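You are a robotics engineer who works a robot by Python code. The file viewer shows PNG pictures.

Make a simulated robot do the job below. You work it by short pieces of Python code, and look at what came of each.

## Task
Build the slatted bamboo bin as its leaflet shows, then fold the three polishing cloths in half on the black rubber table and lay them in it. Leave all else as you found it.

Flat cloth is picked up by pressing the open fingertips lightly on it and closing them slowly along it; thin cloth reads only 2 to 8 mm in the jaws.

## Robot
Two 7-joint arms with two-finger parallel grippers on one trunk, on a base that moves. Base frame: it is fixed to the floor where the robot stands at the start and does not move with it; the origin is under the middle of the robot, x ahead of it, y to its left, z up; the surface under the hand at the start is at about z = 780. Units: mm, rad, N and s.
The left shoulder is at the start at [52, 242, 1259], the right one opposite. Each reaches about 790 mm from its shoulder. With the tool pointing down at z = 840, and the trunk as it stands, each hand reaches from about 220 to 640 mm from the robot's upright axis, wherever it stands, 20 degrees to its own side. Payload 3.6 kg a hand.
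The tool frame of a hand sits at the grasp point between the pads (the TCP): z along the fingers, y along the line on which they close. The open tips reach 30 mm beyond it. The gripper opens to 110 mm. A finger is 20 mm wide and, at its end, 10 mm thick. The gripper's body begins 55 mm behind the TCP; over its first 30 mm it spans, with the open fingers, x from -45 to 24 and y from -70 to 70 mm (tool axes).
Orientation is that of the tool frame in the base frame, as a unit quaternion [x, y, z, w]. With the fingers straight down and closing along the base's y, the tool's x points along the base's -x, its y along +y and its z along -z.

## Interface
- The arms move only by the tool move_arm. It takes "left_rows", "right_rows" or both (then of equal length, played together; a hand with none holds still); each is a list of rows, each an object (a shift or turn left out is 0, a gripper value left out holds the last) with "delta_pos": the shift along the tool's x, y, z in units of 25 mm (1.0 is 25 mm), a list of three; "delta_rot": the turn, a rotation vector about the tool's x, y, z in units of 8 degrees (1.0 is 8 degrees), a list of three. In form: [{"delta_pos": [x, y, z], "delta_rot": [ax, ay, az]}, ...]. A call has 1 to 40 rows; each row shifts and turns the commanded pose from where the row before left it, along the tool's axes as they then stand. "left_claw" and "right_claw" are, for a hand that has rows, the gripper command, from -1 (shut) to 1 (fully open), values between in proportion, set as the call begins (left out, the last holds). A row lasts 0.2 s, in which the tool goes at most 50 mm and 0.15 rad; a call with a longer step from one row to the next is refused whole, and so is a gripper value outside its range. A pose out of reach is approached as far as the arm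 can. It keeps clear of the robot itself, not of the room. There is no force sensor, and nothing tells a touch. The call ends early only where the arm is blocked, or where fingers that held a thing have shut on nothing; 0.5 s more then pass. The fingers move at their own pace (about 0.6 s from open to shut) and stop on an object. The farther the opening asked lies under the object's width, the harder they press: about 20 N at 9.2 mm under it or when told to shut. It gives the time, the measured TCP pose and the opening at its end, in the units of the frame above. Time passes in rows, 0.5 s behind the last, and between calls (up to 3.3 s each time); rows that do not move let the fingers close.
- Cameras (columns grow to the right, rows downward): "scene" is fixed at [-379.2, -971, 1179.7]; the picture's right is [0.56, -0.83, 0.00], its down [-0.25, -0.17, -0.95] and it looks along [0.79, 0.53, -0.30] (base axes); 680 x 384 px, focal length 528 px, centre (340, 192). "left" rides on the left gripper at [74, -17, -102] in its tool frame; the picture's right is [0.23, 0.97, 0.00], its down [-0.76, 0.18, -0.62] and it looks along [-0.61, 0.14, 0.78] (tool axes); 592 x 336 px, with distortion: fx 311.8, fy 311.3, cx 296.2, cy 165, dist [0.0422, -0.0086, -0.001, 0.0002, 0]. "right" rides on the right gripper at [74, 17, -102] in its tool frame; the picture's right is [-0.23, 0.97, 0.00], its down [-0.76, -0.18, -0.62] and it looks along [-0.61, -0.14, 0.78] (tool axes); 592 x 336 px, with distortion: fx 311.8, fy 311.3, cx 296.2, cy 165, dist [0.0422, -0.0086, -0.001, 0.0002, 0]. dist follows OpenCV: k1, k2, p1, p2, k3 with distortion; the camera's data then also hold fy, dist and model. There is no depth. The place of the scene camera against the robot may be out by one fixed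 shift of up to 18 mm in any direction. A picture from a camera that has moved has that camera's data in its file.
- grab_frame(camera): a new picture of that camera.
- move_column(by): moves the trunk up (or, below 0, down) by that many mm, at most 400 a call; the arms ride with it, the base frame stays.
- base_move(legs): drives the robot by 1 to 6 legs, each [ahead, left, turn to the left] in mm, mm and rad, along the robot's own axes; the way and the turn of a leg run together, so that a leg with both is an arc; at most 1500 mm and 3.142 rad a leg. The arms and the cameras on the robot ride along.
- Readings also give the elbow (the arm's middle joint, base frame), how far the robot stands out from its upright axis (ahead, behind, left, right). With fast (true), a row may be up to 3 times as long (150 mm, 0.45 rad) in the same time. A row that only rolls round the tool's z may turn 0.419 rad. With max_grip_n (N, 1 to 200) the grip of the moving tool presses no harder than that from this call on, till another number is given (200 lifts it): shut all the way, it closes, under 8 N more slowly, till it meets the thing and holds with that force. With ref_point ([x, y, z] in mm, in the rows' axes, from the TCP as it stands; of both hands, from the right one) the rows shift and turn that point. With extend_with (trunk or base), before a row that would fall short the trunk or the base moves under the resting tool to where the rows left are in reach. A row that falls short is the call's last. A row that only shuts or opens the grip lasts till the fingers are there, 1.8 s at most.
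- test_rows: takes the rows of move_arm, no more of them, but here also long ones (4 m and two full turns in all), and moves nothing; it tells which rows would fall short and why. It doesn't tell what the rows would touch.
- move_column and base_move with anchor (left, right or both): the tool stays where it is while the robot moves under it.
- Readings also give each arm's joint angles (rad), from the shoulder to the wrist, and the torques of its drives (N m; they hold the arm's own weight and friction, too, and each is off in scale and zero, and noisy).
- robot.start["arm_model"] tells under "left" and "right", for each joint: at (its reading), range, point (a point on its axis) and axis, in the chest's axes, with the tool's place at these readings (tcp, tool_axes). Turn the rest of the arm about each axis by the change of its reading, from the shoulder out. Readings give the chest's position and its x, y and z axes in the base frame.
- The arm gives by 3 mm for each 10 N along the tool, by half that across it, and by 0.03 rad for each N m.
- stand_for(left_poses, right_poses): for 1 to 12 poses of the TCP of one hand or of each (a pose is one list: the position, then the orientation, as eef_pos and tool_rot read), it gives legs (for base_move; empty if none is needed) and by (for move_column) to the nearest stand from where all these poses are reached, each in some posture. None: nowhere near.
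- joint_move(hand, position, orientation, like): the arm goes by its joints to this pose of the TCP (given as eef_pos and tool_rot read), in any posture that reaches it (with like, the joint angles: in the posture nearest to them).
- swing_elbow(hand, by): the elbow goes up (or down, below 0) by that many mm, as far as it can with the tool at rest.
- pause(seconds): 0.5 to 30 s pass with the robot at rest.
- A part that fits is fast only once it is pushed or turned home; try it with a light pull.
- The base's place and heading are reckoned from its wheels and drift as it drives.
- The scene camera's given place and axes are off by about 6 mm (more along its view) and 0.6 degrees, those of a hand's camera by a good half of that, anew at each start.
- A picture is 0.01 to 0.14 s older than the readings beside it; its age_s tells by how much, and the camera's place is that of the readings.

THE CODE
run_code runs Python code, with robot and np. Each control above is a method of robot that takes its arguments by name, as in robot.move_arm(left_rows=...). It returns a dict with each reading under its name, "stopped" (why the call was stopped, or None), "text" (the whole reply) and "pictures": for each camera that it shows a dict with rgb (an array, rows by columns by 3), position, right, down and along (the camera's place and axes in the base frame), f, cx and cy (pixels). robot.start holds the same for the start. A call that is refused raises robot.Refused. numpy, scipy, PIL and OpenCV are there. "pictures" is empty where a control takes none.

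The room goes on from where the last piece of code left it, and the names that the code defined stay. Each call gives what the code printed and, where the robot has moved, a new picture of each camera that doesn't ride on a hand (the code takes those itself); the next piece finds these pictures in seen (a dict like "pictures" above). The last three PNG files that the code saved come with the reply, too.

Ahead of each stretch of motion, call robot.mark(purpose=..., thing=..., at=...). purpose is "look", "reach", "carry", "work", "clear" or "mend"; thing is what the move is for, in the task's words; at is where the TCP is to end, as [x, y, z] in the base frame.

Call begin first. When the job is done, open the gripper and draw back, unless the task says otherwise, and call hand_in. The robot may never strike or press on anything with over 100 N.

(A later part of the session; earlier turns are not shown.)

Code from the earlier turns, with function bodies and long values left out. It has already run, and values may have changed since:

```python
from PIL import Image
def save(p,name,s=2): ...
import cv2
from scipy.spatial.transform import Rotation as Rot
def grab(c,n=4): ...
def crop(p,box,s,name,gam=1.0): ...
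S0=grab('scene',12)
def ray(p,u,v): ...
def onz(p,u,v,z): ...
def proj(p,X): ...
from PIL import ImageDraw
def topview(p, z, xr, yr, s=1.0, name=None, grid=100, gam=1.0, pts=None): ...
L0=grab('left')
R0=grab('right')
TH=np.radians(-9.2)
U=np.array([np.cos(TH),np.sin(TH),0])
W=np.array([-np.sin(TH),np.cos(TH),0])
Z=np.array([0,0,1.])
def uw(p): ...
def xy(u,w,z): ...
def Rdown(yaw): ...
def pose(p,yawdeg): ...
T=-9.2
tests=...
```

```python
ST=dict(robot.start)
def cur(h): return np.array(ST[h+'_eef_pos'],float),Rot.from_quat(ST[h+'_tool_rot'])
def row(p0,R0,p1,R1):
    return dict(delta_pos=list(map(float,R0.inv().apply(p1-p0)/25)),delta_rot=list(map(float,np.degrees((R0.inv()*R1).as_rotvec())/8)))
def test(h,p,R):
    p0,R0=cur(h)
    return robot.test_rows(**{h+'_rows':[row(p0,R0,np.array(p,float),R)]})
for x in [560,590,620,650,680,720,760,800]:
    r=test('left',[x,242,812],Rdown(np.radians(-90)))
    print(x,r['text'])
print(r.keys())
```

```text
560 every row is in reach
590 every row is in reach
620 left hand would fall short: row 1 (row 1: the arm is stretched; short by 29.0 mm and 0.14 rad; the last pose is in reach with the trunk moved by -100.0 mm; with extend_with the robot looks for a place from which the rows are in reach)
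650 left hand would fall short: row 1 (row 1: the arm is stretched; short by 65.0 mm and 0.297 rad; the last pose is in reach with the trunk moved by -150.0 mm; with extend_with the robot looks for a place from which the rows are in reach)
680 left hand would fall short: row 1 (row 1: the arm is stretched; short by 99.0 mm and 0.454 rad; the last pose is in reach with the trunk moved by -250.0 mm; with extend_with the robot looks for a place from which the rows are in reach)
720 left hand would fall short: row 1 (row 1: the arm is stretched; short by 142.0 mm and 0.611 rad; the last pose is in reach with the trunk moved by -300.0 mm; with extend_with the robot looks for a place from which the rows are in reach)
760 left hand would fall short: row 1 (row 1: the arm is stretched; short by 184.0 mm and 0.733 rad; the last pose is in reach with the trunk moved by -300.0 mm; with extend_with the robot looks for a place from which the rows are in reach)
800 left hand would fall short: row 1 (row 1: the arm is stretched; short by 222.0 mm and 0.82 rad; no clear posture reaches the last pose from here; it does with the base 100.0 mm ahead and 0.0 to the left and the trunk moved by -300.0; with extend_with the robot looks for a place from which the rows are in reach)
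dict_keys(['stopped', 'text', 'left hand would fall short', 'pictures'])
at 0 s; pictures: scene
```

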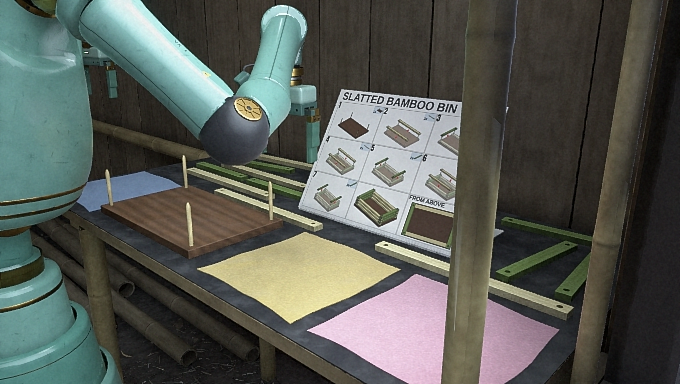

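```python
from scipy.spatial.transform import Slerp
LOG=[]
def upd(r):
    for k,v in r.items():
        if k not in('pictures','text'): ST[k]=v
    LOG.append({k:v for k,v in r.items() if k!='pictures'})
    return r
def RT(yaw,tilt=0,roll=0):
    # yaw in degrees relative to the table; tilt>0 points the fingers toward where the camera looks
    return Rdown(TH+np.radians(yaw))*Rot.from_euler('y',-tilt,degrees=True)*Rot.from_euler('x',roll,degrees=True)
def dense(wps,blend=40):
    # wps: list of (p,R[,speed factor]); returns dense samples with rounded corners
    P=[np.array(w[0],float) for w in wps]; Rs=[w[1] for w in wps]; F=[w[2] if len(w)>2 else 1. for w in wps]
    n=len(P); L=[max(np.linalg.norm(P[i+1]-P[i]),(Rs[i].inv()*Rs[i+1]).magnitude()*320,1e-6) for i in range(n-1)]
    def at(i,t): return P[i]+(P[i+1]-P[i])*t, Rs[i]*Rot.from_rotvec((Rs[i].inv()*Rs[i+1]).as_rotvec()*t)
    def mix(a,b,t): return a[0]+(b[0]-a[0])*t, a[1]*Rot.from_rotvec((a[1].inv()*b[1]).as_rotvec()*t)
    bl=[0]+[min(blend,0.45*L[i-1],0.45*L[i]) for i in range(1,n-1)]+[0]
    out=[]
    for i in range(n-1):
        t0=bl[i]/L[i]; t1=1-bl[i+1]/L[i]
        for t in np.linspace(t0,t1,max(3,int(L[i]/3))): out.append(at(i,t)+(F[i+1],))
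        if i<n-2:
            a=at(i,t1); b=(P[i+1],Rs[i+1]); c=at(i+1,bl[i+1]/L[i+1])
            for t in np.linspace(0,1,14)[1:-1]: out.append(mix(mix(a,b,t),mix(b,c,t),t)+(F[i+1]+(F[i+2]-F[i+1])*t,))
    return out
def timing(D,v=44,w=0.135):
    c=np.array([max(np.linalg.norm(D[i+1][0]-D[i][0])/v,(D[i][1].inv()*D[i+1][1]).magnitude()/w) for i in range(len(D)-1)])+1e-9
    s=np.r_[0,np.cumsum(c)]; vm=np.array([d[2] for d in D],float); acc=0.5
    vm[0]=min(vm[0],0.25); vm[-1]=min(vm[-1],0.12)
    for i in range(1,len(D)): vm[i]=min(vm[i],np.sqrt(vm[i-1]**2+2*acc*c[i-1]))
    for i in range(len(D)-2,-1,-1): vm[i]=min(vm[i],np.sqrt(vm[i+1]**2+2*acc*0.7*c[i]))
    return np.r_[0,np.cumsum(c/((vm[1:]+vm[:-1])/2))]
def sample(D,t,n):
    out=[]
    for k in range(n+1):
        tk=t[-1]*k/n; i=min(np.searchsorted(t,tk,'right')-1,len(D)-2); f=min(1,(tk-t[i])/(t[i+1]-t[i]))
        out.append((D[i][0]+(D[i+1][0]-D[i][0])*f, D[i][1]*Rot.from_rotvec((D[i][1].inv()*D[i+1][1]).as_rotvec()*f)))
    return out
def plan(left=None,right=None,blend=40,nmin=1,start=None):
    Ds={}
    for h,w in(('left',left),('right',right)):
        if w:
            D=dense([(start or {}).get(h) or cur(h)]+list(w),blend); Ds[h]=(D,timing(D))
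    n=max(nmin,max(int(np.ceil(t[-1])) for D,t in Ds.values()))
    rows={};paths={}
    for h,(D,t) in Ds.items():
        s=sample(D,t,n); paths[h]=s
        rows[h+'_rows']=[row(*s[i],*s[i+1]) for i in range(n)]
    return rows,paths
def check(left=None,right=None,blend=40):
    rows,paths=plan(left,right,blend)
    n=len(list(rows.values())[0])
    if n>40:
        rows={h+'_rows':[row(*s[a],*s[b]) for a,b in zip(idx[:-1],idx[1:])] for h,s in paths.items() for idx in [np.linspace(0,n,41).round().astype(int)]}
    return n,robot.test_rows(**rows)['text']
def ypr(R):
    x=R.apply([1,0,0]); z=R.apply([0,0,1]); yaw=np.degrees(np.arctan2(-x[1],-x[0])-TH); yaw=(yaw+180)%360-180
    e=(RT(yaw).inv()*R).as_rotvec(degrees=True)
    return 'yaw %.2f tilt %.2f roll %.2f'%(yaw,-e[1],e[0])
def show(hs=('left','right')):
    for h in hs:
        p,R=cur(h); print(h,'uw',uw(p),ypr(R),'gap',ST[h+'_finger_gap'],'elbow',uw(np.array(ST[h+'_elbow'])),'q',ST[h+'_joint angles'])
def go(left=None,right=None,blend=40,nmin=1,test=True,quiet=False,start=None,**kw):
    if test:
        n,t=check(left,right,blend)
        if 'every row is in reach' not in t: raise RuntimeError(t)
    rows,paths=plan(left,right,blend,nmin,start)
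    n=len(list(rows.values())[0]); k=int(np.ceil(n/40)); m=int(np.ceil(n/k))
    for i in range(0,n,m):
        r=upd(robot.move_arm(**{a:b[i:i+m] for a,b in rows.items()},**kw))
        if r['stopped']: print('STOPPED',r['stopped']); break
    if not quiet:
        print('rows',n,'t',ST['time_s']); show(paths.keys())
        for h,s in paths.items():
            p,R=cur(h); print('   err',uw(p-s[-1][0]),np.degrees((R*s[-1][1].inv()).as_rotvec()).round(2).tolist())
    return r
def claw(g): return float(g/55.-1)
def mark(purpose,thing,at): robot.mark(purpose=purpose,thing=thing,at=[float(a) for a in at])
CAM={'left':(np.array([74,-17,-102.]),np.array([[0.23,0.97,0],[-0.76,0.18,-0.62],[-0.61,0.14,0.78]])),'right':(np.array([74,17,-102.]),np.array([[-0.23,0.97,0],[-0.76,-0.18,-0.62],[-0.61,-0.14,0.78]]))}
for h,p in(('left',L0),('right',R0)):
    q,R=cur(h); CAM[h]=(R.inv().apply(p['position']-q),R.inv().apply(np.array([p['right'],p['down'],p['along']])))
    print(CAM[h][0].round(2).tolist(),CAM[h][1].round(4).tolist())
def vcam(h,p,R):
    d={k:L0[k] for k in('f','fy','cx','cy','dist')}; d['position']=p+R.apply(CAM[h][0]); d['right'],d['down'],d['along']=R.apply(CAM[h][1]); return d
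show()
wp=(xy(480,270,1200),RT(-50,8))
print(check(left=[wp]))
c=vcam('left',*wp)
for n,q in dict(L2l=(571,300),L2r=(571,-60),L4l=(820,310),L4r=(820,-50),G1l=(627,345),beh=(780,-350),beh2=(830,-450),pegFL=(440,131),pegFR=(440,-201),pegNL=(250,131),pegNR=(250,-201)).items(): print(n,proj(c,xy(*q,795)))
```

```text
[73.86, -17.04, -101.67] [[0.2271, 0.9739, -0.0002], [-0.7622, 0.1777, -0.6224], [-0.6061, 0.1416, 0.7828]]
[73.58, 17.37, -102.43] [[-0.2266, 0.974, 0.0007], [-0.7614, -0.1767, -0.6237], [-0.6073, -0.1419, 0.7818]]
left uw [ 408.1  481.8 1031.4] yaw 9.08 tilt 0.23 roll -0.23 gap 109.9 elbow [ 125.2  527.9 1179.1] q [1.073, 1.051, -0.871, 1.6, 2.049, -2.175, 1.182]
right uw [ 410.8 -293.4  983.8] yaw 9.32 tilt -0.34 roll -0.46 gap 109.9 elbow [ 194.3 -442.6 1053. ] q [0.278, 0.817, -0.084, 2.145, 2.829, 2.861, 2.375]
(10, 'every row is in reach')
L2l [[361.2 -18. ]]
L2r [[194.8 106.3]]
L4l [[431.3  99.9]]
L4r [[280.1 174.7]]
G1l [[408.2  -4.1]]
beh [[185.6 208.7]]
beh2 [[177.4 228.3]]
pegFL [[209.3 -22.2]]
pegFR [[90.1 94.9]]
pegNL [[  68.4 -192.4]]
pegNR [[-36.2   6.3]]
at 0 s; pictures: scene
```

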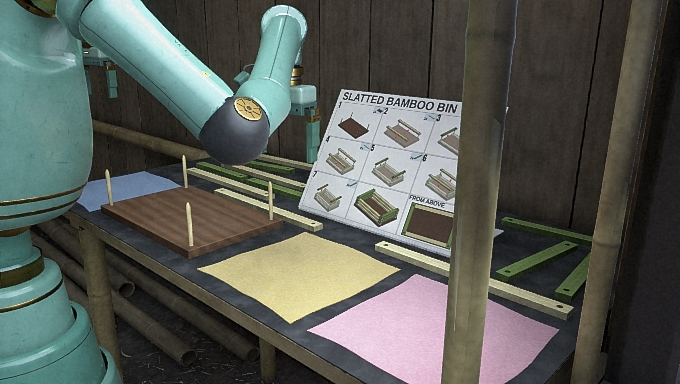

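```python
wp=(xy(490,290,1180),RT(-68,14))
c=vcam('left',*wp)
for n,q in dict(L2l=(571,300),L2r=(571,-60),L4l=(820,310),L4r=(820,-50),G1l=(627,345),beh=(780,-350),beh2=(830,-450),pegFL=(440,131),pegFR=(440,-201),pegNL=(250,131),pegNR=(250,-201)).items(): print(n,proj(c,xy(*q,795)))
mark('look','slats',wp[0])
r=go(left=[wp],left_claw=1.0)
L1p=grab('left',6); save(L1p,'a.png',3)
```

```text
L2l [[372.3 -64.5]]
L2r [[240.7 111.3]]
L4l [[493.6  41.4]]
L4r [[338.2 157.7]]
G1l [[433.6 -69.4]]
beh [[260.1 203. ]]
beh2 [[258.3 220.6]]
pegFL [[218.  -11.9]]
pegFR [[155.4 122.1]]
pegNL [[  60.7 -121. ]]
pegNR [[49.2 75.7]]
rows 12 t 2.9
left uw [ 490.2  290.4 1180.3] yaw -67.77 tilt 13.95 roll 0.20 gap 109.9 elbow [ 249.3  448.6 1221.1] q [1.45, 0.613, -0.876, 1.496, 2.424, -2.463, 0.426]
   err [0.2 0.4 0.3] [0.0, 0.2, 0.18]
at 3 s; pictures: scene, a.png
```

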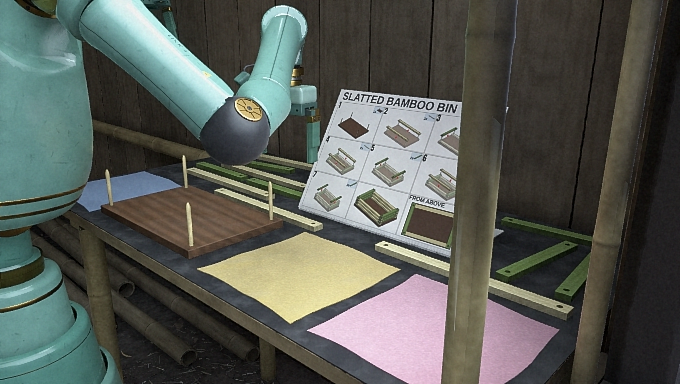

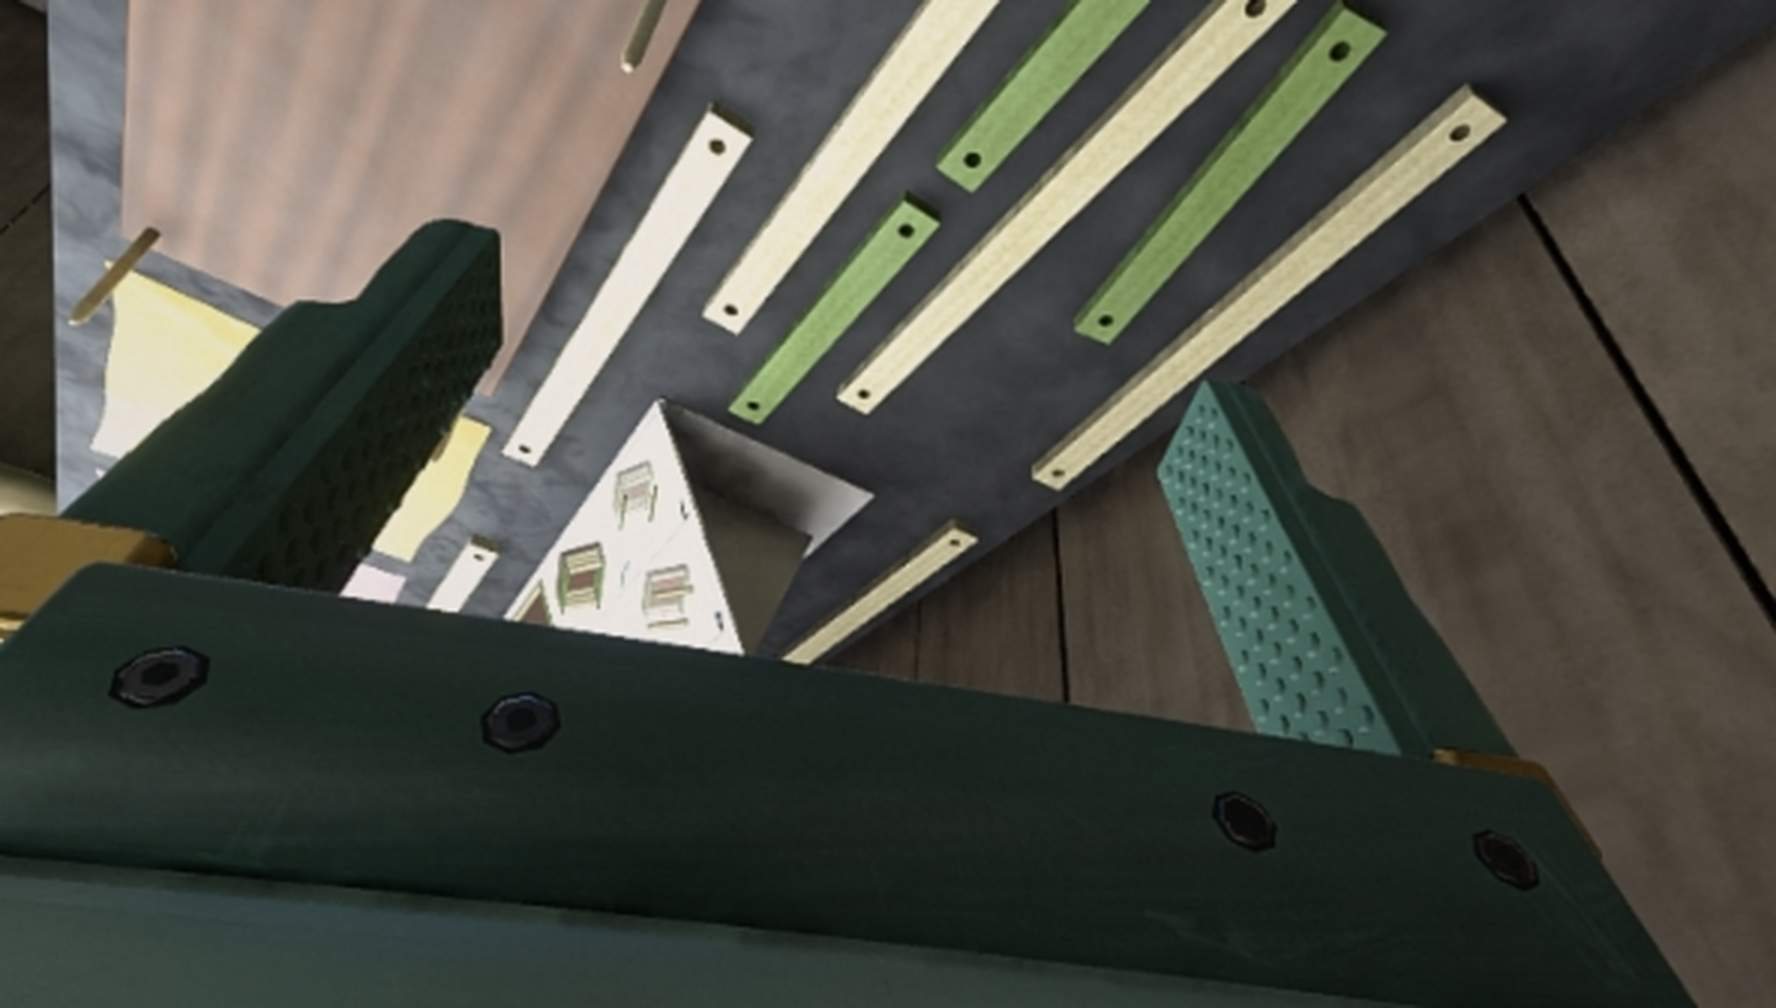

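```python
def topuw(p,z,ur,wr,s=1.0,name=None,grid=100,gam=1.0,pts=None):
    q=dict(p)
    for k in('position','right','down','along'): q[k]=uw(np.array(p[k],float))
    return topview(q,z,ur,wr,s,name,grid,gam,pts)
topuw(L1p,795,(180,950),(-700,400),1.6,'a.png')
def hole(p,u,v,r=5,dark=True):
    g=p['rgb'].astype(float)@[0.3,0.59,0.11]
    for it in range(3):
        ui,vi=int(round(u)),int(round(v)); 
        y,x=np.mgrid[max(0,vi-r-1):min(g.shape[0],vi+r+2),max(0,ui-r-1):min(g.shape[1],ui+r+2)]
        a=g[y,x]; d=np.hypot(x-u,y-v); m=d<=r
        bg=np.percentile(a[m],75); lo=a[m].min()
        w=np.clip((bg-a)/(bg-lo),0,1); w=np.clip((w-0.25)/0.4,0,1)*m
        u,v=(w*x).sum()/w.sum(),(w*y).sum()/w.sum()
    return u,v,w.sum()
H={}
for n,(u,v) in dict(L1l=(716,146),L1r=(524,449),L2r=(731,310),G2l=(905,230),G2r=(752,406),G1r=(972,159),L3l=(1254,7),L3r=(863,394),G3l=(1339,50),G3r=(1105,321),L4l=(1460,132),L4r=(1057,473),L6l=(956,541),L5l=(478,557)).items():
    a,b,s=hole(L1p,u/3-.33,v/3-.33,4 if v<350 else 3); H[n]=(a,b)
    print(n,round(a,1),round(b,1),round(s,1),uw(onz(L1p,a,b,795)))
for n,(u,v) in dict(leafFL=(662,398),leafBL=(874,494),edge1=(1776,28),edge2=(830,668),front=(55,500),front2=(48,10)).items(): print(n,uw(onz(L1p,u/3,v/3,780)))
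crop(L1p,(160,100,400,240),7,'b.png',0.8)
```

```text
L1l 238.6 48.5 19.6 [505.   62.8 795. ]
L1r 174.4 149.3 6.8 [ 501.7 -268.4  795. ]
L2r 243.2 103.0 11.4 [565.2 -38.3 795. ]
G2l 301.6 76.5 17.0 [620.2  81.8 795. ]
G2r 250.6 134.8 8.5 [ 620.2 -110.2  795. ]
G1r 323.7 52.9 22.0 [622.3 141.4 795. ]
L3l 417.6 2.0 21.8 [678.3 281.8 795. ]
L3r 287.4 131.0 8.6 [677.2 -49.4 795. ]
G3l 445.9 16.8 25.1 [728. 292. 795.]
G3r 368.1 106.4 13.7 [762.4 103.6 795. ]
L4l 486.1 44.0 23.8 [813.7 301.7 795. ]
L4r 352.2 157.4 7.2 [844.8 -28.7 795. ]
L6l 317.9 180.5 6.4 [ 841.2 -153.3  795. ]
L5l 159.2 185.4 4.7 [ 517.5 -452.5  795. ]
leafFL [ 569.  -162.2  780. ]
leafBL [ 760.  -158.3  780. ]
edge1 [891.2 412.  780. ]
edge2 [ 899.4 -450.2  780. ]
front [ 191.6 -634.9  780. ]
front2 [195.2 -92.2 780. ]
at 3 s; pictures: a.png, b.png
```

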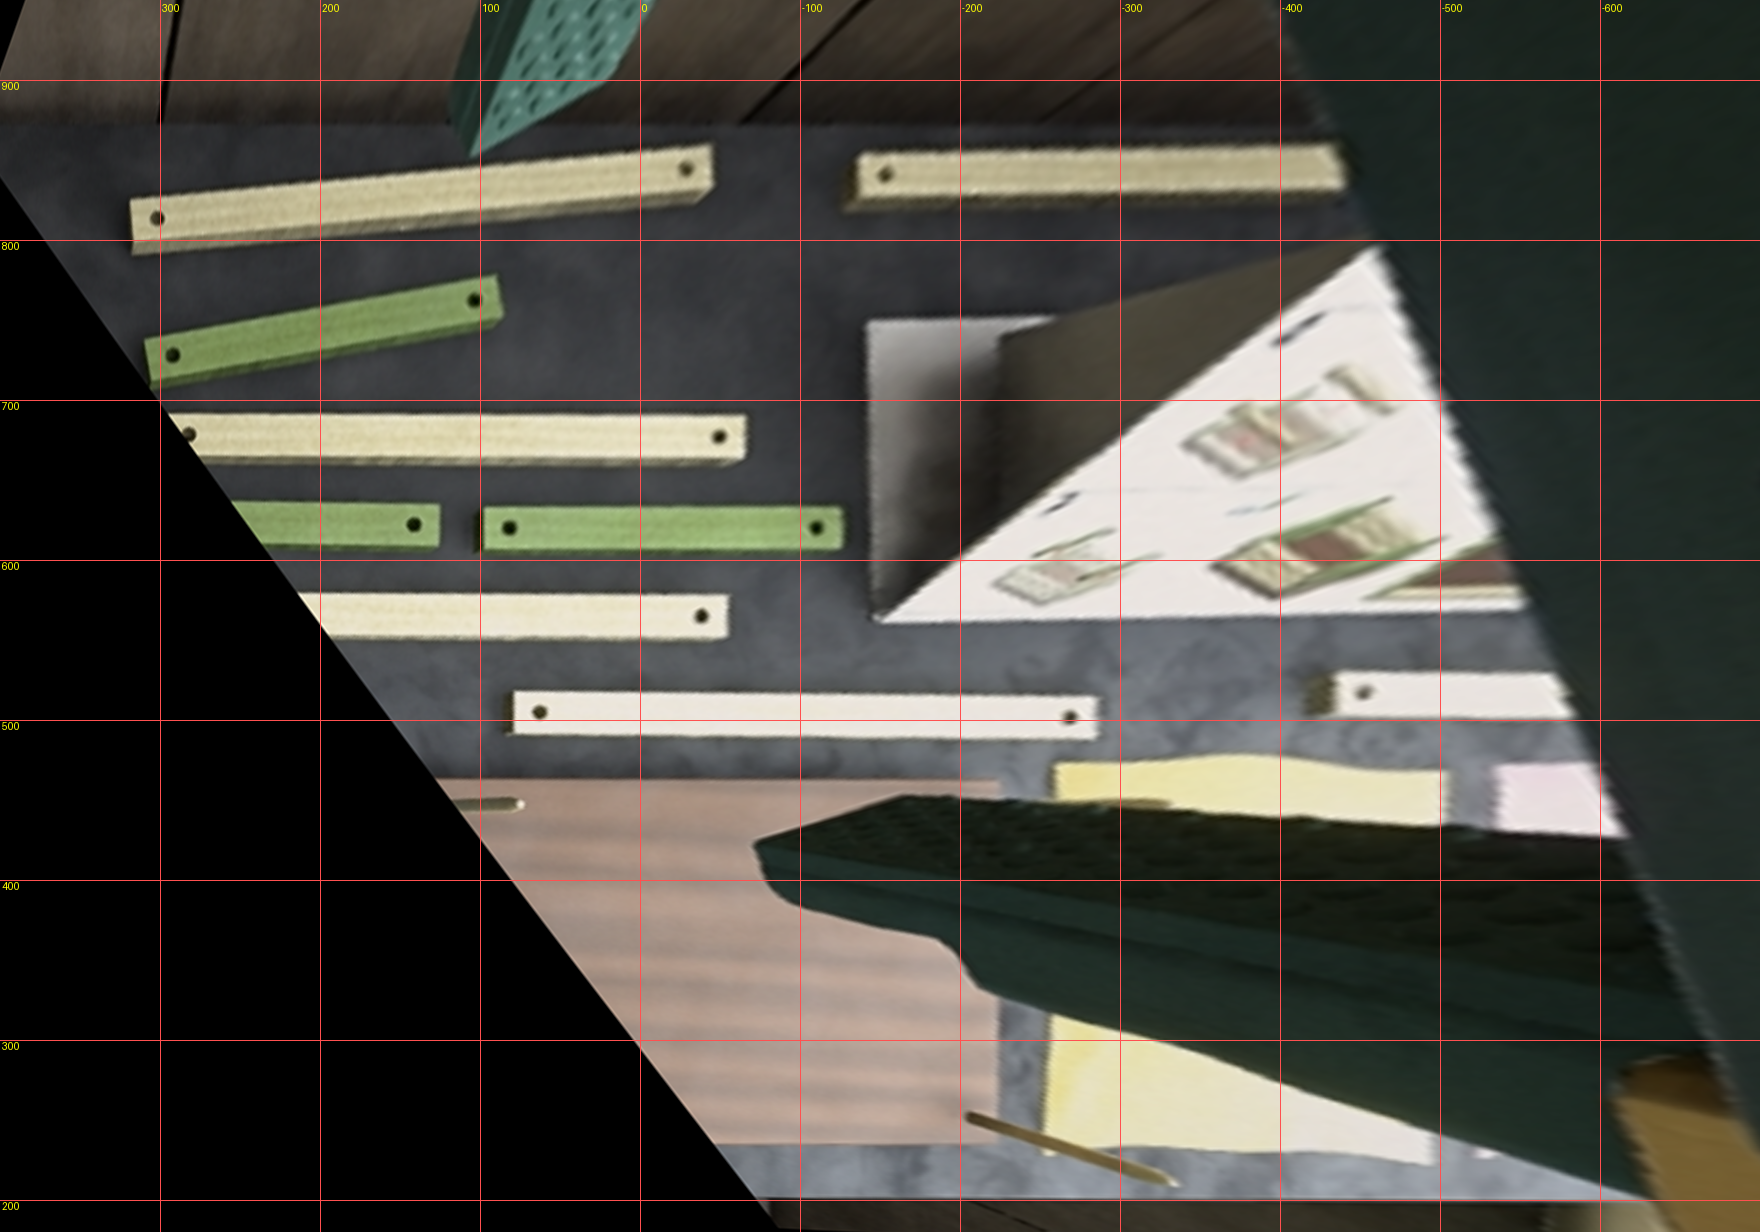

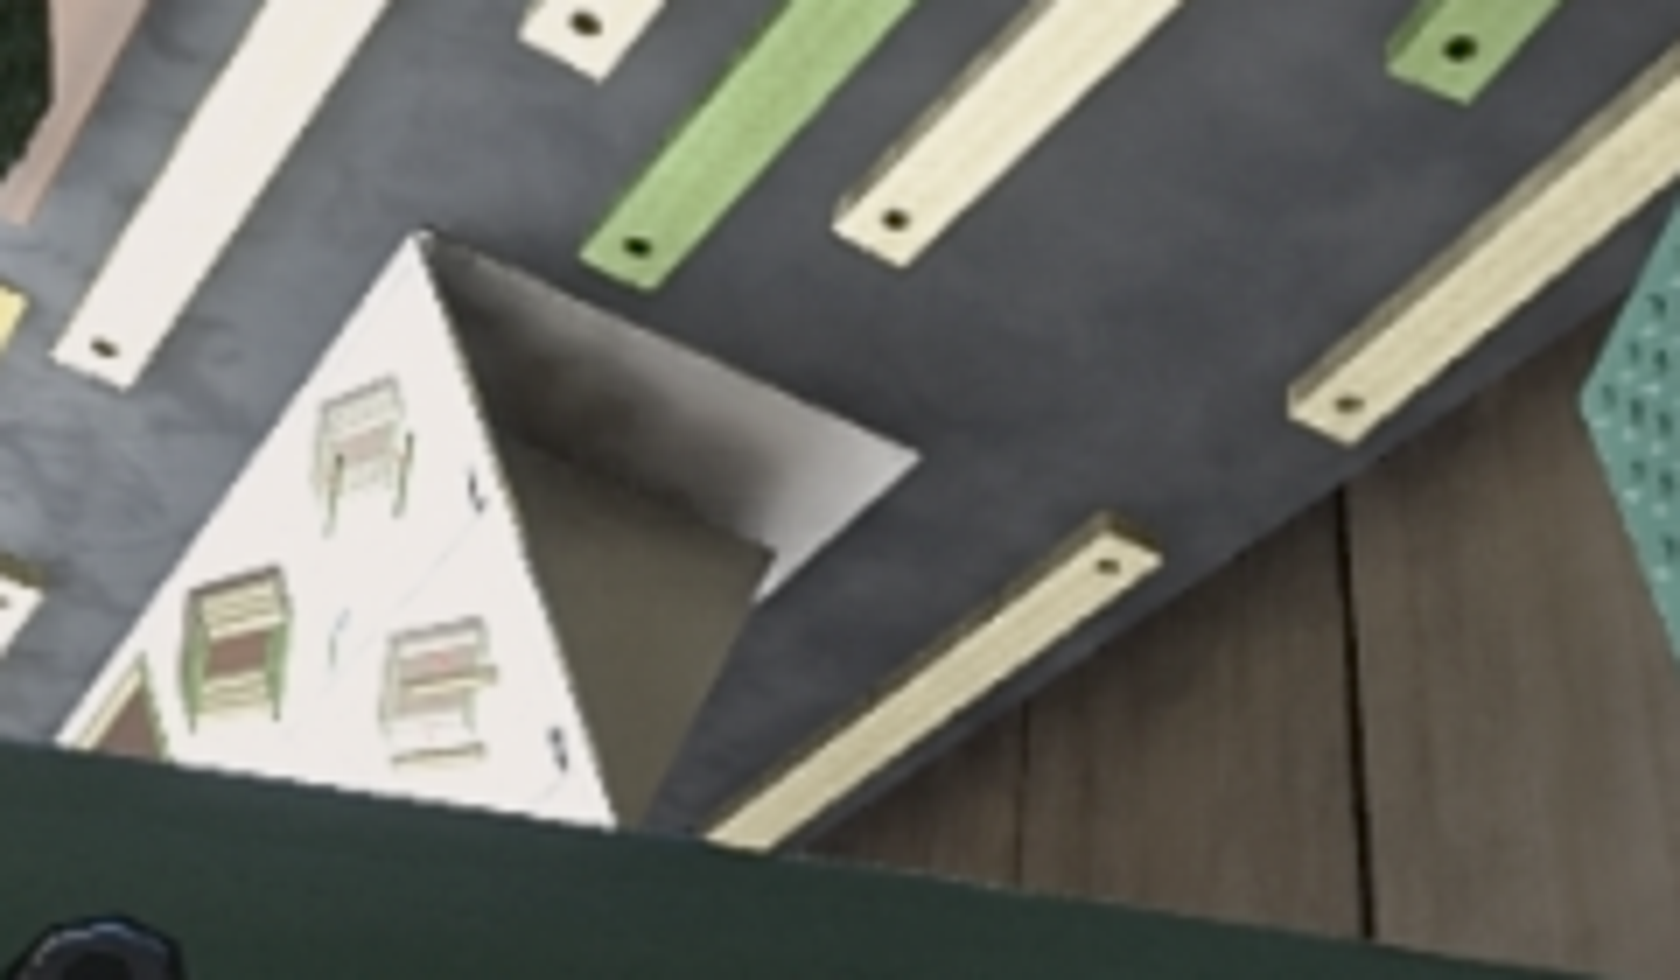

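```python
AM=robot.start['arm_model']
def chest(st=None):
    st=st or ST; return np.array(st['chest position'],float),Rot.from_matrix(np.array(st['chest axes']).T)
def fk(h,q,ch=None,full=False):
    m=AM[h]; Rr=np.eye(3); t=np.zeros(3); pts=[];axs=[]
    cp,cR=ch or chest(); cM=cR.as_matrix()
    for i in range(7):
        a=np.array(m['axis'][i]);a=a/np.linalg.norm(a); p=np.array(m['point'][i])
        pts.append(cM@(Rr@p+t)+cp); axs.append(cM@Rr@a)
        Ri=Rot.from_rotvec(a*(q[i]-m['at'][i])).as_matrix()
        t=t+Rr@(p-Ri@p); Rr=Rr@Ri
    P=cM@(Rr@np.array(m['tcp'])+t)+cp; R=Rot.from_matrix(cM@Rr@np.array(m['tool_axes']).T)
    if full:
        pts=np.array(pts);axs=np.array(axs)
        J=np.vstack([np.cross(axs,P-pts).T,axs.T])
        return P,R,J,pts
    return P,R
def ik_path(h,q,path,ch=None):
    q=np.array(q,float); rg=np.array(AM[h]['range']); out=[]
    Wt=np.array([1,1,1,300,300,300.])
    for p,R in path:
        for it in range(30):
            P,Rc,J,pts=fk(h,q,ch,True); e=np.r_[p-P,(R*Rc.inv()).as_rotvec()]*Wt
            if np.linalg.norm(e)<0.3: break
            Jw=J*Wt[:,None]; free=np.ones(7,bool)
            for k in range(3):
                A=Jw*free; dq=A.T@np.linalg.solve(A@A.T+25*np.eye(6),e)
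                bad=((q+dq<rg[:,0])|(q+dq>rg[:,1]))&free
                if not bad.any(): break
                free&=~bad
            dq*=min(1,0.2/np.abs(dq).max()); q=np.clip(q+dq,rg[:,0],rg[:,1])
        out.append((q.copy(),np.linalg.norm(e),pts[3].copy()))
    return out
print(ST['chest position'],ST['chest axes'])
for h in('left','right'):
    P,R=fk(h,ST[h+'_joint angles']); print(P-cur(h)[0],(R*cur(h)[1].inv()).as_rotvec(degrees=True))
s0=robot.start
_,paths=plan(left=[wp],start={'left':(np.array(s0['left_eef_pos']),Rot.from_quat(s0['left_tool_rot']))})
o=ik_path('left',s0['left_joint angles'],paths['left']); print(o[-1][0].round(2).tolist(),o[-1][2],ST['left_joint angles'],ST['left_elbow'])
def tri(obs):
    A=np.zeros((3,3));b=np.zeros(3); rs=[]
    for p,u,v in obs:
        o,d=ray(p,u,v); M=np.eye(3)-np.outer(d,d); A+=M;b+=M@o; rs.append((M,o))
    X=np.linalg.solve(A,b); return X,[round(float(np.linalg.norm(M@(X-o))),1) for M,o in rs]
def sb(u,v): return (S0,60+u/6-.5,130+v/6-.5)
def lb(u,v): return (L1p,u/3-.5,v/3-.5)
for n,ob in dict(NRtip=[sb(768,430),lb(72,324)],NRbase=[sb(788,694),lb(153,233)],FLtip=[sb(742,148),lb(627,70)],FRtip=[sb(1261,307),lb(433,460)],FRbase=[sb(1269,538),(R0,801/2-.5,116/2-.5)],L1r=[sb(1520,560),(L1p,*H['L1r']),(R0,651/2-.5,227/2-.5)],L1l=[sb(972,365),(L1p,*H['L1l'])],L2r=[sb(1240,380),(L1p,*H['L2r'])]).items():
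    X,e=tri(ob); print(n,uw(X),e)
def onu(p,u,v,uu):
    o,d=ray(p,u,v); return o+d*(uu-o@U)/(d@U)
for uu in(900,920,940):
    print(uu,'L',[uw(onu(*lb(a,b),uu)).round() for a,b in[(1524,200),(1770,612),(1055,512),(1067,700),(918,605),(917,675)]])
    print(uu,'S',[uw(onu(S0,a/3,b/3,uu)).round() for a,b in[(1108,250),(1112,10),(1288,280),(1298,10),(955,10),(1710,680),(1808,10),(400,400),(600,465)]])
for a,b in[(245,130),(265,300),(277,450),(272,520),(250,570),(225,615),(170,655),(95,685),(97,735),(125,760),(135,785),(180,810),(215,910),(275,980),(300,1035),(345,1080),(365,1140)]:
    o,d=ray(S0,a/3,b/3); t=-(o[:2]@d[:2])/(d[:2]@d[:2]); X=o+d*t; print(X.round(),round(np.hypot(*X[:2])),end='; ')
```

```text
[32.8, -0.1, 1260.5] [[0.996, 0.0, -0.0898], [0.0, 1.0, 0.0], [0.0898, 0.0, 0.996]]
[-0.3 -0.4  0.1] [-0.  -0.1 -0.1]
[-0.2  0.3  0.5] [-0.  -0.1  0.1]
[1.42, 0.59, -0.82, 1.5, 2.44, -2.53, 0.47] [ 319.9  398.1 1213.9] [1.45, 0.613, -0.876, 1.496, 2.424, -2.463, 0.426] [317.8, 403.0, 1221.1]
NRtip [ 253.3 -203.9  881.5] [0.7, 0.7]
NRbase [ 252.3 -204.9  796.8] [0.2, 0.2]
FLtip [446.5 129.1 881.8] [0.5, 0.5]
FRtip [ 445.6 -202.8  879.2] [0.3, 0.3]
FRbase [ 446.8 -198.   793.2] [1.8, 1.8]
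L1r [ 501.2 -269.8  790.7] [2.1, 2.8, 2.8]
L1l [505.1  60.1 790.3] [0.7, 0.7]
L2r [565.7 -41.  791.4] [0.6, 0.6]
900 L [array([900., 296., 772.]), array([ 900.,  296., 1045.]), array([900., -90., 770.]), array([900., -90., 946.]), array([ 900., -289.,  771.]), array([ 900., -286.,  850.])]
900 S [array([ 900.,  -87., 1036.]), array([ 900.,  -87., 1240.]), array([ 900., -281., 1024.]), array([ 900., -277., 1235.]), array([ 900.,  106., 1246.]), array([ 900., -657.,  769.]), array([ 900., -660., 1224.]), array([ 900., 1335.,  711.]), array([900., 783., 696.])]
920 L [array([920., 293., 750.]), array([ 920.,  293., 1035.]), array([ 920., -110.,  749.]), array([ 920., -110.,  932.]), array([ 920., -318.,  750.]), array([ 920., -314.,  832.])]
920 S [array([ 920.,  -70., 1033.]), array([ 920.,  -70., 1241.]), array([ 920., -267., 1021.]), array([ 920., -264., 1236.]), array([ 920.,  126., 1247.]), array([ 920., -650.,  762.]), array([ 920., -653., 1225.]), array([ 920., 1377.,  702.]), array([920., 815., 688.])]
940 L [array([940., 290., 729.]), array([ 940.,  289., 1026.]), array([ 940., -130.,  728.]), array([ 940., -130.,  918.]), array([ 940., -347.,  729.]), array([ 940., -343.,  814.])]
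940 S [array([ 940.,  -53., 1030.]), array([ 940.,  -53., 1242.]), array([ 940., -254., 1019.]), array([ 940., -251., 1237.]), array([ 940.,  146., 1248.]), array([ 940., -644.,  754.]), array([ 940., -647., 1225.]), array([ 940., 1419.,  694.]), array([940., 847., 679.])]
[ 150.  -90. 1154.] 175; [ 149.  -89. 1059.] 173; [145. -86. 970.] 168; [139. -81. 927.] 160; [126. -71. 897.] 144; [112. -60. 870.] 127; [ 84. -42. 849.] 94; [ 48. -22. 837.] 53; [ 45. -20. 805.] 49; [ 55. -25. 786.] 61; [ 58. -27. 769.] 64; [ 77. -37. 747.] 85; [ 85. -43. 675.] 95; [108. -58. 618.] 123; [116. -63. 574.] 132; [134. -77. 534.] 155; [140. -82. 484.] 162;
at 3 s; pictures: none, as the robot has not moved
```

```python
def stand_T(u,w,hd):
    return xy(u,w,0),Rot.from_euler('z',TH+np.radians(hd))
def now_T():
    x,y,a=ST['robot x, y, heading']; return np.array([x,y,0.]),Rot.from_euler('z',a)
def asif(stand,p,R):
    u,w,hd,dz=stand; t,Q=stand_T(u,w,hd); t0,Q0=now_T()
    return Q0.apply(Q.inv().apply(p-t))+t0-Z*dz, Q0*Q.inv()*R
def tstand(stand,h,wps,n=2):
    seq=[cur(h)]+[asif(stand,*w[:2]) for w in wps]
    rows=[row(*seq[i],*seq[i+1]) for i in range(len(seq)-1)]
    t=robot.test_rows(**{h+'_rows':rows})['text']
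    return t.replace('; with extend_with the robot looks for a place from which the rows are in reach','').replace('hand would fall short','SHORT')
def updown(u,w,yaw,z0=812,z1=930,**k): return [(xy(u,w,z1),RT(yaw,**k)),(xy(u,w,z0),RT(yaw,**k))]
Hs=(5,-40,-16,-100)
for n,h,a in [('L2','left',(565,127,-90)),('L2','left',(565,127,90)),('G1','left',(622,237,-90)),('G2','left',(620,-14,-90)),('L3','left',(678,116,-90)),('far','left',(446,-38,-90)),('near','left',(253,-38,-90)),('ls','left',(350,128,0)),('ls','left',(350,128,-180)),('rs','left',(350,-204,0)),('rs','left',(350,-204,-180)),
              ('L1','right',(503,-104,90)),('L1','right',(503,-104,-90)),('near','right',(253,-38,90)),('near','right',(253,-38,-90)),('far','right',(446,-38,90)),('rs','right',(350,-204,0)),('ls','right',(350,128,0))]:
    print(n,h,a,tstand(Hs,h,updown(*a)))
def ontool(h,p,u,v,axis,val):
    c=vcam(h,np.zeros(3),Rot.identity()); o,d=ray(c,u,v); return o+d*(val-o[axis])/d[axis]
for u,v in[(62,377),(1030,515),(375,415)]: print(ontool('left',None,u/2,v/2,2,-55))
for u,v in[(1080,342),(62,502)]: print(ontool('right',None,u/2,v/2,2,-55))
for u,v in[(332,153),(336,212),(803,253),(772,314)]: print(ontool('left',None,u/2,v/2,2,30))
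```

```text
L2 left (565, 127, -90) every row is in reach
L2 left (565, 127, 90) left SHORT: row 2 (row 2: joint 6, 7 at its end (1 is at the shoulder); short by 26.0 mm and 0.0 rad; another posture of the arm reaches the last pose)
G1 left (622, 237, -90) every row is in reach
G2 left (620, -14, -90) every row is in reach
L3 left (678, 116, -90) every row is in reach
far left (446, -38, -90) every row is in reach
near left (253, -38, -90) left SHORT: row 1 (row 1: the arm would meet the robot's body; short by 13.0 mm and 0.017 rad; another posture of the arm reaches the last pose)
ls left (350, 128, 0) left SHORT: row 1 (row 1: joint 4 at its end (1 is at the shoulder); short by 8.0 mm and 0.035 rad; another posture of the arm reaches the last pose)
ls left (350, 128, -180) left SHORT: row 1 (row 1: joint 4 at its end (1 is at the shoulder); short by 6.0 mm and 0.035 rad; another posture of the arm reaches the last pose)
rs left (350, -204, 0) every row is in reach
rs left (350, -204, -180) every row is in reach
L1 right (503, -104, 90) every row is in reach
L1 right (503, -104, -90) right SHORT: row 1, 2 (row 1: joint 5, 6, 7 at its end (1 is at the shoulder); short by 345.0 mm and 0.977 rad; another posture of the arm reaches the last pose)
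near right (253, -38, 90) right SHORT: row 1 (row 1: joint 5, 6 at its end (1 is at the shoulder); short by 399.0 mm and 1.658 rad; another posture of the arm reaches the last pose)
near right (253, -38, -90) right SHORT: row 1, 2 (row 1: joint 5, 6 at its end (1 is at the shoulder); short by 395.0 mm and 1.152 rad; another posture of the arm reaches the last pose)
far right (446, -38, 90) right SHORT: row 1 (row 1: joint 5, 6 at its end (1 is at the shoulder); short by 386.0 mm and 1.466 rad; another posture of the arm reaches the last pose)
rs right (350, -204, 0) right SHORT: row 1 (row 1: joint 5, 6 at its end (1 is at the shoulder); short by 247.0 mm and 0.244 rad; another posture of the arm reaches the last pose)
ls right (350, 128, 0) right SHORT: row 1, 2 (row 1: joint 5, 6 at its end (1 is at the shoulder); short by 534.0 mm and 0.244 rad; no clear posture reaches the last pose from here; it does with the base 71.0 mm ahead and 71.0 to the left; it does with the tool turned by [0.506, 0.14, 0.0] rad about the base axes)
[ 19.9 -58.4 -55. ]
[ 21.7  49.9 -55. ]
[ 21.2 -28.5 -55. ]
[ 24.6  54.3 -55. ]
[ 25.2 -59.8 -55. ]
[  7.1 -59.8  30. ]
[ -7.4 -59.3  30. ]
[ 7.  51.4 30. ]
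[-12.1  51.6  30. ]
at 3 s; pictures: scene
```

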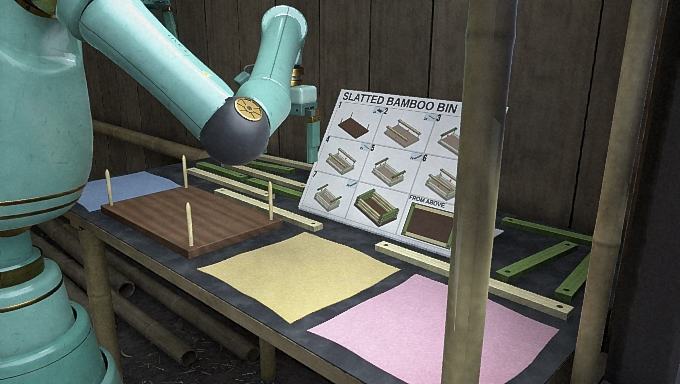

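```python
def rv2m(a,t):
    K=np.array([[0,-a[2],a[1]],[a[2],0,-a[0]],[-a[1],a[0],0]]); return np.eye(3)+np.sin(t)*K+(1-np.cos(t))*K@K
AX={h:np.array(AM[h]['axis'])/np.linalg.norm(AM[h]['axis'],axis=1,keepdims=True) for h in AM}
PT={h:np.array(AM[h]['point']) for h in AM}; AT={h:np.array(AM[h]['at']) for h in AM}; RG={h:np.array(AM[h]['range']) for h in AM}
TA={h:Rot.from_matrix(np.array(AM[h]['tool_axes']).T).as_matrix() for h in AM}
def fkc(h,q):
    Rr=np.eye(3); t=np.zeros(3); pts=np.zeros((7,3));axs=np.zeros((7,3))
    for i in range(7):
        p=PT[h][i]; pts[i]=Rr@p+t; axs[i]=Rr@AX[h][i]
        Ri=rv2m(AX[h][i],q[i]-AT[h][i]); t=t+Rr@(p-Ri@p); Rr=Rr@Ri
    P=Rr@np.array(AM[h]['tcp'])+t
    return P,Rr@TA[h],np.vstack([np.cross(axs,P-pts).T,axs.T]),pts
Wt=np.array([1,1,1,300,300,300.])
def ikc(h,q,p,M,n=40):
    q=np.array(q,float)
    for it in range(n):
        P,Rc,J,pts=fkc(h,q); e=np.r_[p-P,cv2.Rodrigues(M@Rc.T)[0].ravel()]*Wt
        if np.linalg.norm(e)<0.2: return q,J,pts
        A=J*Wt[:,None]; dq=A.T@np.linalg.solve(A@A.T+9*np.eye(6),e); q+=dq*min(1,0.4/np.abs(dq).max())
    return None
def wrap(h,q):
    mid=RG[h].mean(1); return (q-mid+np.pi)%(2*np.pi)-np.pi+mid
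CH0=chest()
def chest_at(stand):
    u,w,hd,dz=stand; t,Q=stand_T(u,w,hd); return t+Q.apply(CH0[0]-[0.7,-1.1,0])+Z*dz,Q*CH0[1]
def postures(h,p,R,ch,step=0.12):
    cp,cR=ch; pc=cR.inv().apply(p-cp); M=(cR.inv()*R).as_matrix(); out=[]; rs=np.random.RandomState(0); done=set()
    for k in range(40):
        q0=RG[h][:,0]+rs.rand(7)*(RG[h][:,1]-RG[h][:,0]); q0[:4]=np.array([0.8,0.8,-0.6,1.5])+rs.randn(4)*0.3
        s=ikc(h,q0,pc,M)
        if s is None: continue
        q=wrap(h,s[0]); key=np.sign(q[5])
        if key in done or q[3]<0 or abs(q[1])>np.pi/2: continue
        done.add(key)
        for sg in(1,-1):
            s2=s; nprev=None
            for j in range(30):
                nv=np.linalg.svd(s2[1]*Wt[:,None])[2][-1]
                nv=nv*sg*np.sign(nv[2]) if nprev is None else nv*np.sign(nv@nprev)
                nprev=nv; s2=ikc(h,s2[0]+nv*step*1.5,pc,M,10)
                if s2 is None: break
                qq=wrap(h,s2[0]); mg=np.minimum(qq-RG[h][:,0],RG[h][:,1]-qq).min()
                if mg>0: out.append((qq,mg,uw(cR.apply(s2[2][3])+cp)))
        if len(done)==2: break
    return out
def summ(h,p,R,ch,name=''):
    o=postures(h,p,R,ch)
    for sg in(1,-1):
        for s5 in (1,-1):
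            a=[x for x in o if np.sign(x[0][5])==sg and np.sign(x[0][4])==s5]
            if a:
                b=max(a,key=lambda x:x[1]); ez=[x[2][2] for x in a]
                print(name,h,'J6',sg,'elbow z %d..%d'%(min(ez),max(ez)),'best',b[0].round(2).tolist(),'mg %.2f'%b[1],b[2].round())
    if not o: print(name,'none')
summ('right',*cur('right'),chest(),'cur')
summ('left',*cur('left'),chest(),'cur')
Hs=(-20,-60,-18,-80)
for n,h,a in [('L1','right',(503,-104,90)),('near','right',(253,-38,90)),('rs','right',(350,-204,0)),('near','left',(253,-38,-90)),('ls','left',(350,128,0)),('far','left',(446,-38,-90))]:
    for z in(830,930): summ(h,xy(a[0],a[1],z),RT(a[2]),chest_at(Hs),n+str(z))
```

```text
cur right J6 1 elbow z 1374..1392 best [2.19, -0.29, 2.5, 2.14, 1.22, 0.82, 1.39] mg 0.07 [ 350. -116. 1393.]
cur right J6 1 elbow z 1107..1229 best [1.32, 1.35, -1.5, 2.14, -2.27, 1.67, -2.85] mg 0.15 [ 228. -510. 1229.]
cur right J6 -1 elbow z 1060..1299 best [0.34, 1.03, -0.27, 2.14, 2.02, -2.37, 1.54] mg 0.37 [ 201. -479. 1103.]
cur right J6 -1 elbow z 1361..1395 best [2.14, -0.34, 2.44, 2.14, -1.43, -0.9, -1.32] mg 0.06 [ 349. -101. 1379.]
cur left J6 1 elbow z 1209..1447 best [1.9, 0.74, -1.6, 1.49, -1.85, 1.83, 1.99] mg 0.97 [ 224.  471. 1317.]
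cur left J6 -1 elbow z 1194..1437 best [1.58, 0.68, -1.1, 1.49, 2.4, -2.23, 0.27] mg 0.47 [ 241.  462. 1251.]
L1830 none
L1930 right J6 1 elbow z 1112..1180 best [1.53, -0.35, -1.56, 0.65, -2.26, 1.82, 1.69] mg 0.05 [ 263. -265. 1142.]
L1930 right J6 -1 elbow z 1108..1182 best [1.55, -0.35, -1.61, 0.65, 2.06, -1.8, -0.32] mg 0.05 [ 264. -265. 1146.]
near830 right J6 1 elbow z 908..929 best [0.64, -0.15, -1.29, 1.75, 2.56, 2.66, 1.63] mg 0.20 [ 135. -284.  923.]
near830 right J6 1 elbow z 1006..1176 best [1.27, -0.13, -1.8, 1.75, -2.54, 1.79, 2.64] mg 0.27 [ 243. -325. 1058.]
near830 right J6 -1 elbow z 916..1197 best [0.96, -0.1, -1.54, 1.75, 1.67, -2.21, 0.67] mg 0.30 [ 197. -319.  981.]
near930 right J6 1 elbow z 1053..1320 best [1.35, -0.14, -1.55, 1.87, -2.59, 2.13, 2.5] mg 0.26 [ 253. -325. 1085.]
near930 right J6 -1 elbow z 1004..1324 best [1.37, -0.14, -1.57, 1.87, 2.02, -2.09, 0.82] mg 0.26 [ 255. -326. 1093.]
rs830 right J6 1 elbow z 909..943 best [0.68, 0.1, -0.9, 1.71, 2.62, 2.61, 2.78] mg 0.22 [ 132. -371.  929.]
rs830 right J6 1 elbow z 1013..1259 best [1.48, 0.26, -1.87, 1.71, -2.24, 1.49, -2.37] mg 0.63 [ 226. -448. 1115.]
rs830 right J6 -1 elbow z 913..1070 best [1.22, 0.29, -1.56, 1.71, 1.71, -1.83, 1.69] mg 0.69 [ 200. -450. 1048.]
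rs930 right J6 1 elbow z 1001..1001 best [1.0, 0.18, -1.02, 1.83, 2.85, 2.83, 2.88] mg 0.01 [ 189. -413. 1001.]
rs930 right J6 1 elbow z 1058..1350 best [1.76, 0.27, -1.87, 1.83, -2.0, 1.53, -2.36] mg 0.64 [ 229. -454. 1200.]
rs930 right J6 -1 elbow z 1000..1276 best [1.37, 0.3, -1.44, 1.83, 2.02, -2.07, 1.88] mg 0.68 [ 215. -459. 1096.]
near830 left J6 1 elbow z 907..935 best [0.52, 0.5, -1.1, 2.33, 2.71, 2.64, 2.16] mg 0.15 [267. 235. 924.]
near830 left J6 1 elbow z 1024..1247 best [1.68, 0.37, -2.26, 2.33, -2.42, 1.28, -2.68] mg 0.18 [ 417.  150. 1167.]
near830 left J6 -1 elbow z 908..1254 best [0.59, 0.53, -1.17, 2.33, 1.72, -2.52, 1.19] mg 0.18 [284. 237. 936.]
near930 left J6 1 elbow z 1041..1389 best [2.07, 0.36, -2.2, 2.48, -2.01, 1.15, -2.67] mg 0.03 [ 399.  150. 1284.]
near930 left J6 -1 elbow z 997..1392 best [0.94, 0.49, -1.17, 2.48, 2.42, -2.82, 1.76] mg 0.03 [355. 204. 998.]
ls830 left J6 1 elbow z 909..922 best [-0.02, 0.58, -0.12, 2.32, 2.6, 2.73, 2.8] mg 0.13 [156. 316. 915.]
ls830 left J6 1 elbow z 1033..1191 best [1.15, 1.26, -1.65, 2.32, -2.53, 1.52, -2.13] mg 0.19 [ 295.  395. 1116.]
ls830 left J6 -1 elbow z 914..1139 best [0.98, 1.26, -1.46, 2.32, 1.51, -1.59, 1.9] mg 0.19 [ 287.  398. 1103.]
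ls930 left J6 1 elbow z 1040..1229 best [1.47, 1.34, -1.62, 2.47, -2.33, 1.75, -2.23] mg 0.05 [ 288.  408. 1159.]
ls930 left J6 -1 elbow z 995..1229 best [1.1, 1.33, -1.22, 2.47, 1.93, -1.88, 2.03] mg 0.05 [ 282.  409. 1134.]
far830 left J6 1 elbow z 908..938 best [0.58, 0.32, -0.58, 1.78, 2.6, 2.65, 1.46] mg 0.21 [284. 182. 924.]
far830 left J6 1 elbow z 1005..1242 best [1.28, 0.66, -1.58, 1.78, -2.43, 1.67, 2.53] mg 0.44 [ 389.  239. 1080.]
far830 left J6 -1 elbow z 910..1162 best [1.03, 0.63, -1.25, 1.78, 1.7, -1.94, 0.44] mg 0.73 [ 365.  240. 1028.]
far930 left J6 1 elbow z 1059..1311 best [1.49, 0.7, -1.55, 1.9, -2.31, 1.85, 2.5] mg 0.51 [ 400.  247. 1137.]
far930 left J6 -1 elbow z 999..1315 best [1.18, 0.65, -1.15, 1.9, 2.04, -2.24, 0.68] mg 0.61 [ 384.  240. 1067.]
at 3 s; pictures: none, as the robot has not moved
```

```python
Hs=(-19,-55,-22,-70)
for n,h,a in [('L1','left',(503,-110,-90)),('L2','left',(565,127,-90)),('G1','left',(622,225,-90)),('G2','left',(620,-14,-90)),('L3','left',(678,105,-90)),('far','left',(446,-38,-90)),('near','left',(253,-50,-90)),('ls','left',(362,128,0)),('rs','left',(350,-204,0))]:
    print(n,h,a,tstand(Hs,h,[(xy(520,0,1020),RT(-90))]+updown(*a,z1=925)))
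for z in(925,960,1000):
    summ('left',xy(253,-50,z),RT(-90),chest_at(Hs),'near%d'%z)
    summ('left',xy(362,128,z),RT(0),chest_at(Hs),'ls%d'%z)
obs=(xy(330,-370,1060),RT(80,22))
summ('right',*obs,chest_at(Hs),'obs')
c=vcam('right',*obs)
for q in[(253,-204,881),(446,-203,881),(253,-204,796),(446,-203,796),(253,128,881),(446,128,881)]: print(q,proj(c,xy(*q)))
print(proj(S0,obs[0]-Z*30),proj(S0,xy(446,-203,900)))
```

```text
L1 left (503, -110, -90) every row is in reach
L2 left (565, 127, -90) every row is in reach
G1 left (622, 225, -90) every row is in reach
G2 left (620, -14, -90) every row is in reach
L3 left (678, 105, -90) every row is in reach
far left (446, -38, -90) every row is in reach
near left (253, -50, -90) every row is in reach
ls left (362, 128, 0) every row is in reach
rs left (350, -204, 0) every row is in reach
near925 left J6 1 elbow z 1045..1387 best [1.98, 0.38, -2.19, 2.48, -2.11, 1.22, -2.6] mg 0.04 [ 422.  129. 1267.]
near925 left J6 -1 elbow z 993..1388 best [0.87, 0.5, -1.18, 2.48, 2.34, -2.82, 1.79] mg 0.04 [362. 189. 994.]
ls925 left J6 1 elbow z 1044..1222 best [1.33, 1.42, -1.54, 2.47, -2.36, 1.71, -2.21] mg 0.05 [ 300.  406. 1165.]
ls925 left J6 -1 elbow z 995..1171 best [1.1, 1.42, -1.31, 2.47, 1.84, -1.75, 1.98] mg 0.05 [ 297.  407. 1156.]
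near960 left J6 1 elbow z 1052..1430 best [2.15, 0.37, -2.18, 2.5, -1.92, 1.13, -2.63] mg 0.01 [ 405.  132. 1316.]
near960 left J6 -1 elbow z 1023..1430 best [1.01, 0.48, -1.16, 2.51, 2.55, -2.85, 1.92] mg 0.01 [ 385.  174. 1023.]
ls960 left J6 1 elbow z 1051..1219 best [1.48, 1.44, -1.55, 2.5, -2.28, 1.8, -2.26] mg 0.02 [ 297.  409. 1177.]
ls960 left J6 -1 elbow z 1025..1164 best [0.25, 1.01, -0.12, 2.5, 2.51, -2.81, 2.56] mg 0.02 [ 269.  372. 1026.]
near1000 none
ls1000 left J6 1 elbow z 1069..1236 best [1.61, 1.45, -1.52, 2.51, -2.19, 1.92, -2.32] mg 0.01 [ 296.  410. 1187.]
ls1000 left J6 -1 elbow z 1057..1187 best [0.43, 1.09, -0.16, 2.51, 2.75, -2.86, 2.7] mg 0.01 [ 293.  376. 1058.]
obs right J6 1 elbow z 1058..1369 best [1.33, 0.76, -0.98, 1.85, -2.15, 2.09, 1.71] mg 0.66 [  83. -569. 1127.]
obs right J6 -1 elbow z 1051..1363 best [1.49, 0.82, -1.19, 1.85, 2.4, -1.9, -0.13] mg 0.46 [  75. -578. 1160.]
(253, -204, 881) [[409.1  63. ]]
(446, -203, 881) [[248.2 118.9]]
(253, -204, 796) [[390.6  12. ]]
(446, -203, 796) [[247.5  69.7]]
(253, 128, 881) [[423.1 184.4]]
(446, 128, 881) [[327.1 206.1]]
[[277.2 124.9]] [[269.4 170.9]]
at 3 s; pictures: scene
```

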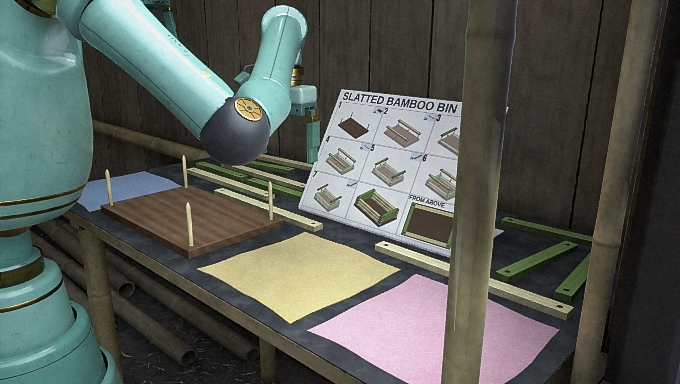

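```python
def leg_to(u,w,hd):
    t,Q=stand_T(u,w,hd); t0,Q0=now_T(); d=Q0.inv().apply(t-t0)[:2]; a=(Q0.inv()*Q).as_rotvec()[2]
    if abs(a)>1e-3:
        V=np.array([[np.sin(a),-(1-np.cos(a))],[1-np.cos(a),np.sin(a)]])/a; d=np.linalg.solve(V,d)
    return [float(d[0]),float(d[1]),float(a)]
def where():
    t,Q=now_T(); print('base uw',uw(t)[:2],'hd %.2f'%np.degrees(Q.as_rotvec()[2]-TH),'chest',uw(np.array(ST['chest position'])),'pitch %.1f'%np.degrees(np.arcsin(-ST['chest axes'][0][2])),'out',ST['stands out'],'travel',ST['trunk travel left (down, up)'])
VIEWS=[]
EPOCH=0
def keep(p,h,st=None,name=''):
    st=st or ST
    p['hand']=h; p['epoch']=EPOCH; p['name']=name
    if h!='scene':
        p['q']=np.array(st[h+'_joint angles']); p['ch']=chest(st); p['tcp']=np.array(st[h+'_eef_pos']); p['R']=Rot.from_quat(st[h+'_tool_rot']); p['gap']=st[h+'_finger_gap']
    VIEWS.append(p); return p
keep(L0,'left',robot.start,'L0');keep(R0,'right',robot.start,'R0');keep(L1p,'left',ST,'L1p')
def snap(h,name='',n=5): return keep(grab(h,n),h,name=name)
lg=leg_to(-19,-55,-22); print(lg)
mark('reach','long slat',xy(550,-61,1180))
r=upd(robot.base_move(legs=[lg])); EPOCH+=1; print(r['stopped']); where(); show()
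A=snap('left','A'); B=snap('right','B'); save(A,'a.png'); save(B,'b.png')
```

```text
[-13.920761179660543, -56.59627009207657, -0.5455427266222309]
None
base uw [-18.9 -58. ] hd -22.03 chest [   9.7  -69.  1260.5] pitch 5.2 out [600.0, 320.0, 480.0, 550.0] travel [-374.0, 389.0]
left uw [ 548.5  -64.4 1180.4] yaw -99.23 tilt 14.03 roll 0.19 gap 109.9 elbow [ 426.   196.7 1221. ] q [1.45, 0.614, -0.876, 1.497, 2.426, -2.463, 0.428]
right uw [ 177.  -521.4  983.6] yaw -22.12 tilt -0.34 roll -0.38 gap 109.9 elbow [ -85.6 -535.7 1052.8] q [0.278, 0.819, -0.084, 2.143, 2.829, 2.861, 2.375]
at 5 s; pictures: scene, a.png, b.png
```

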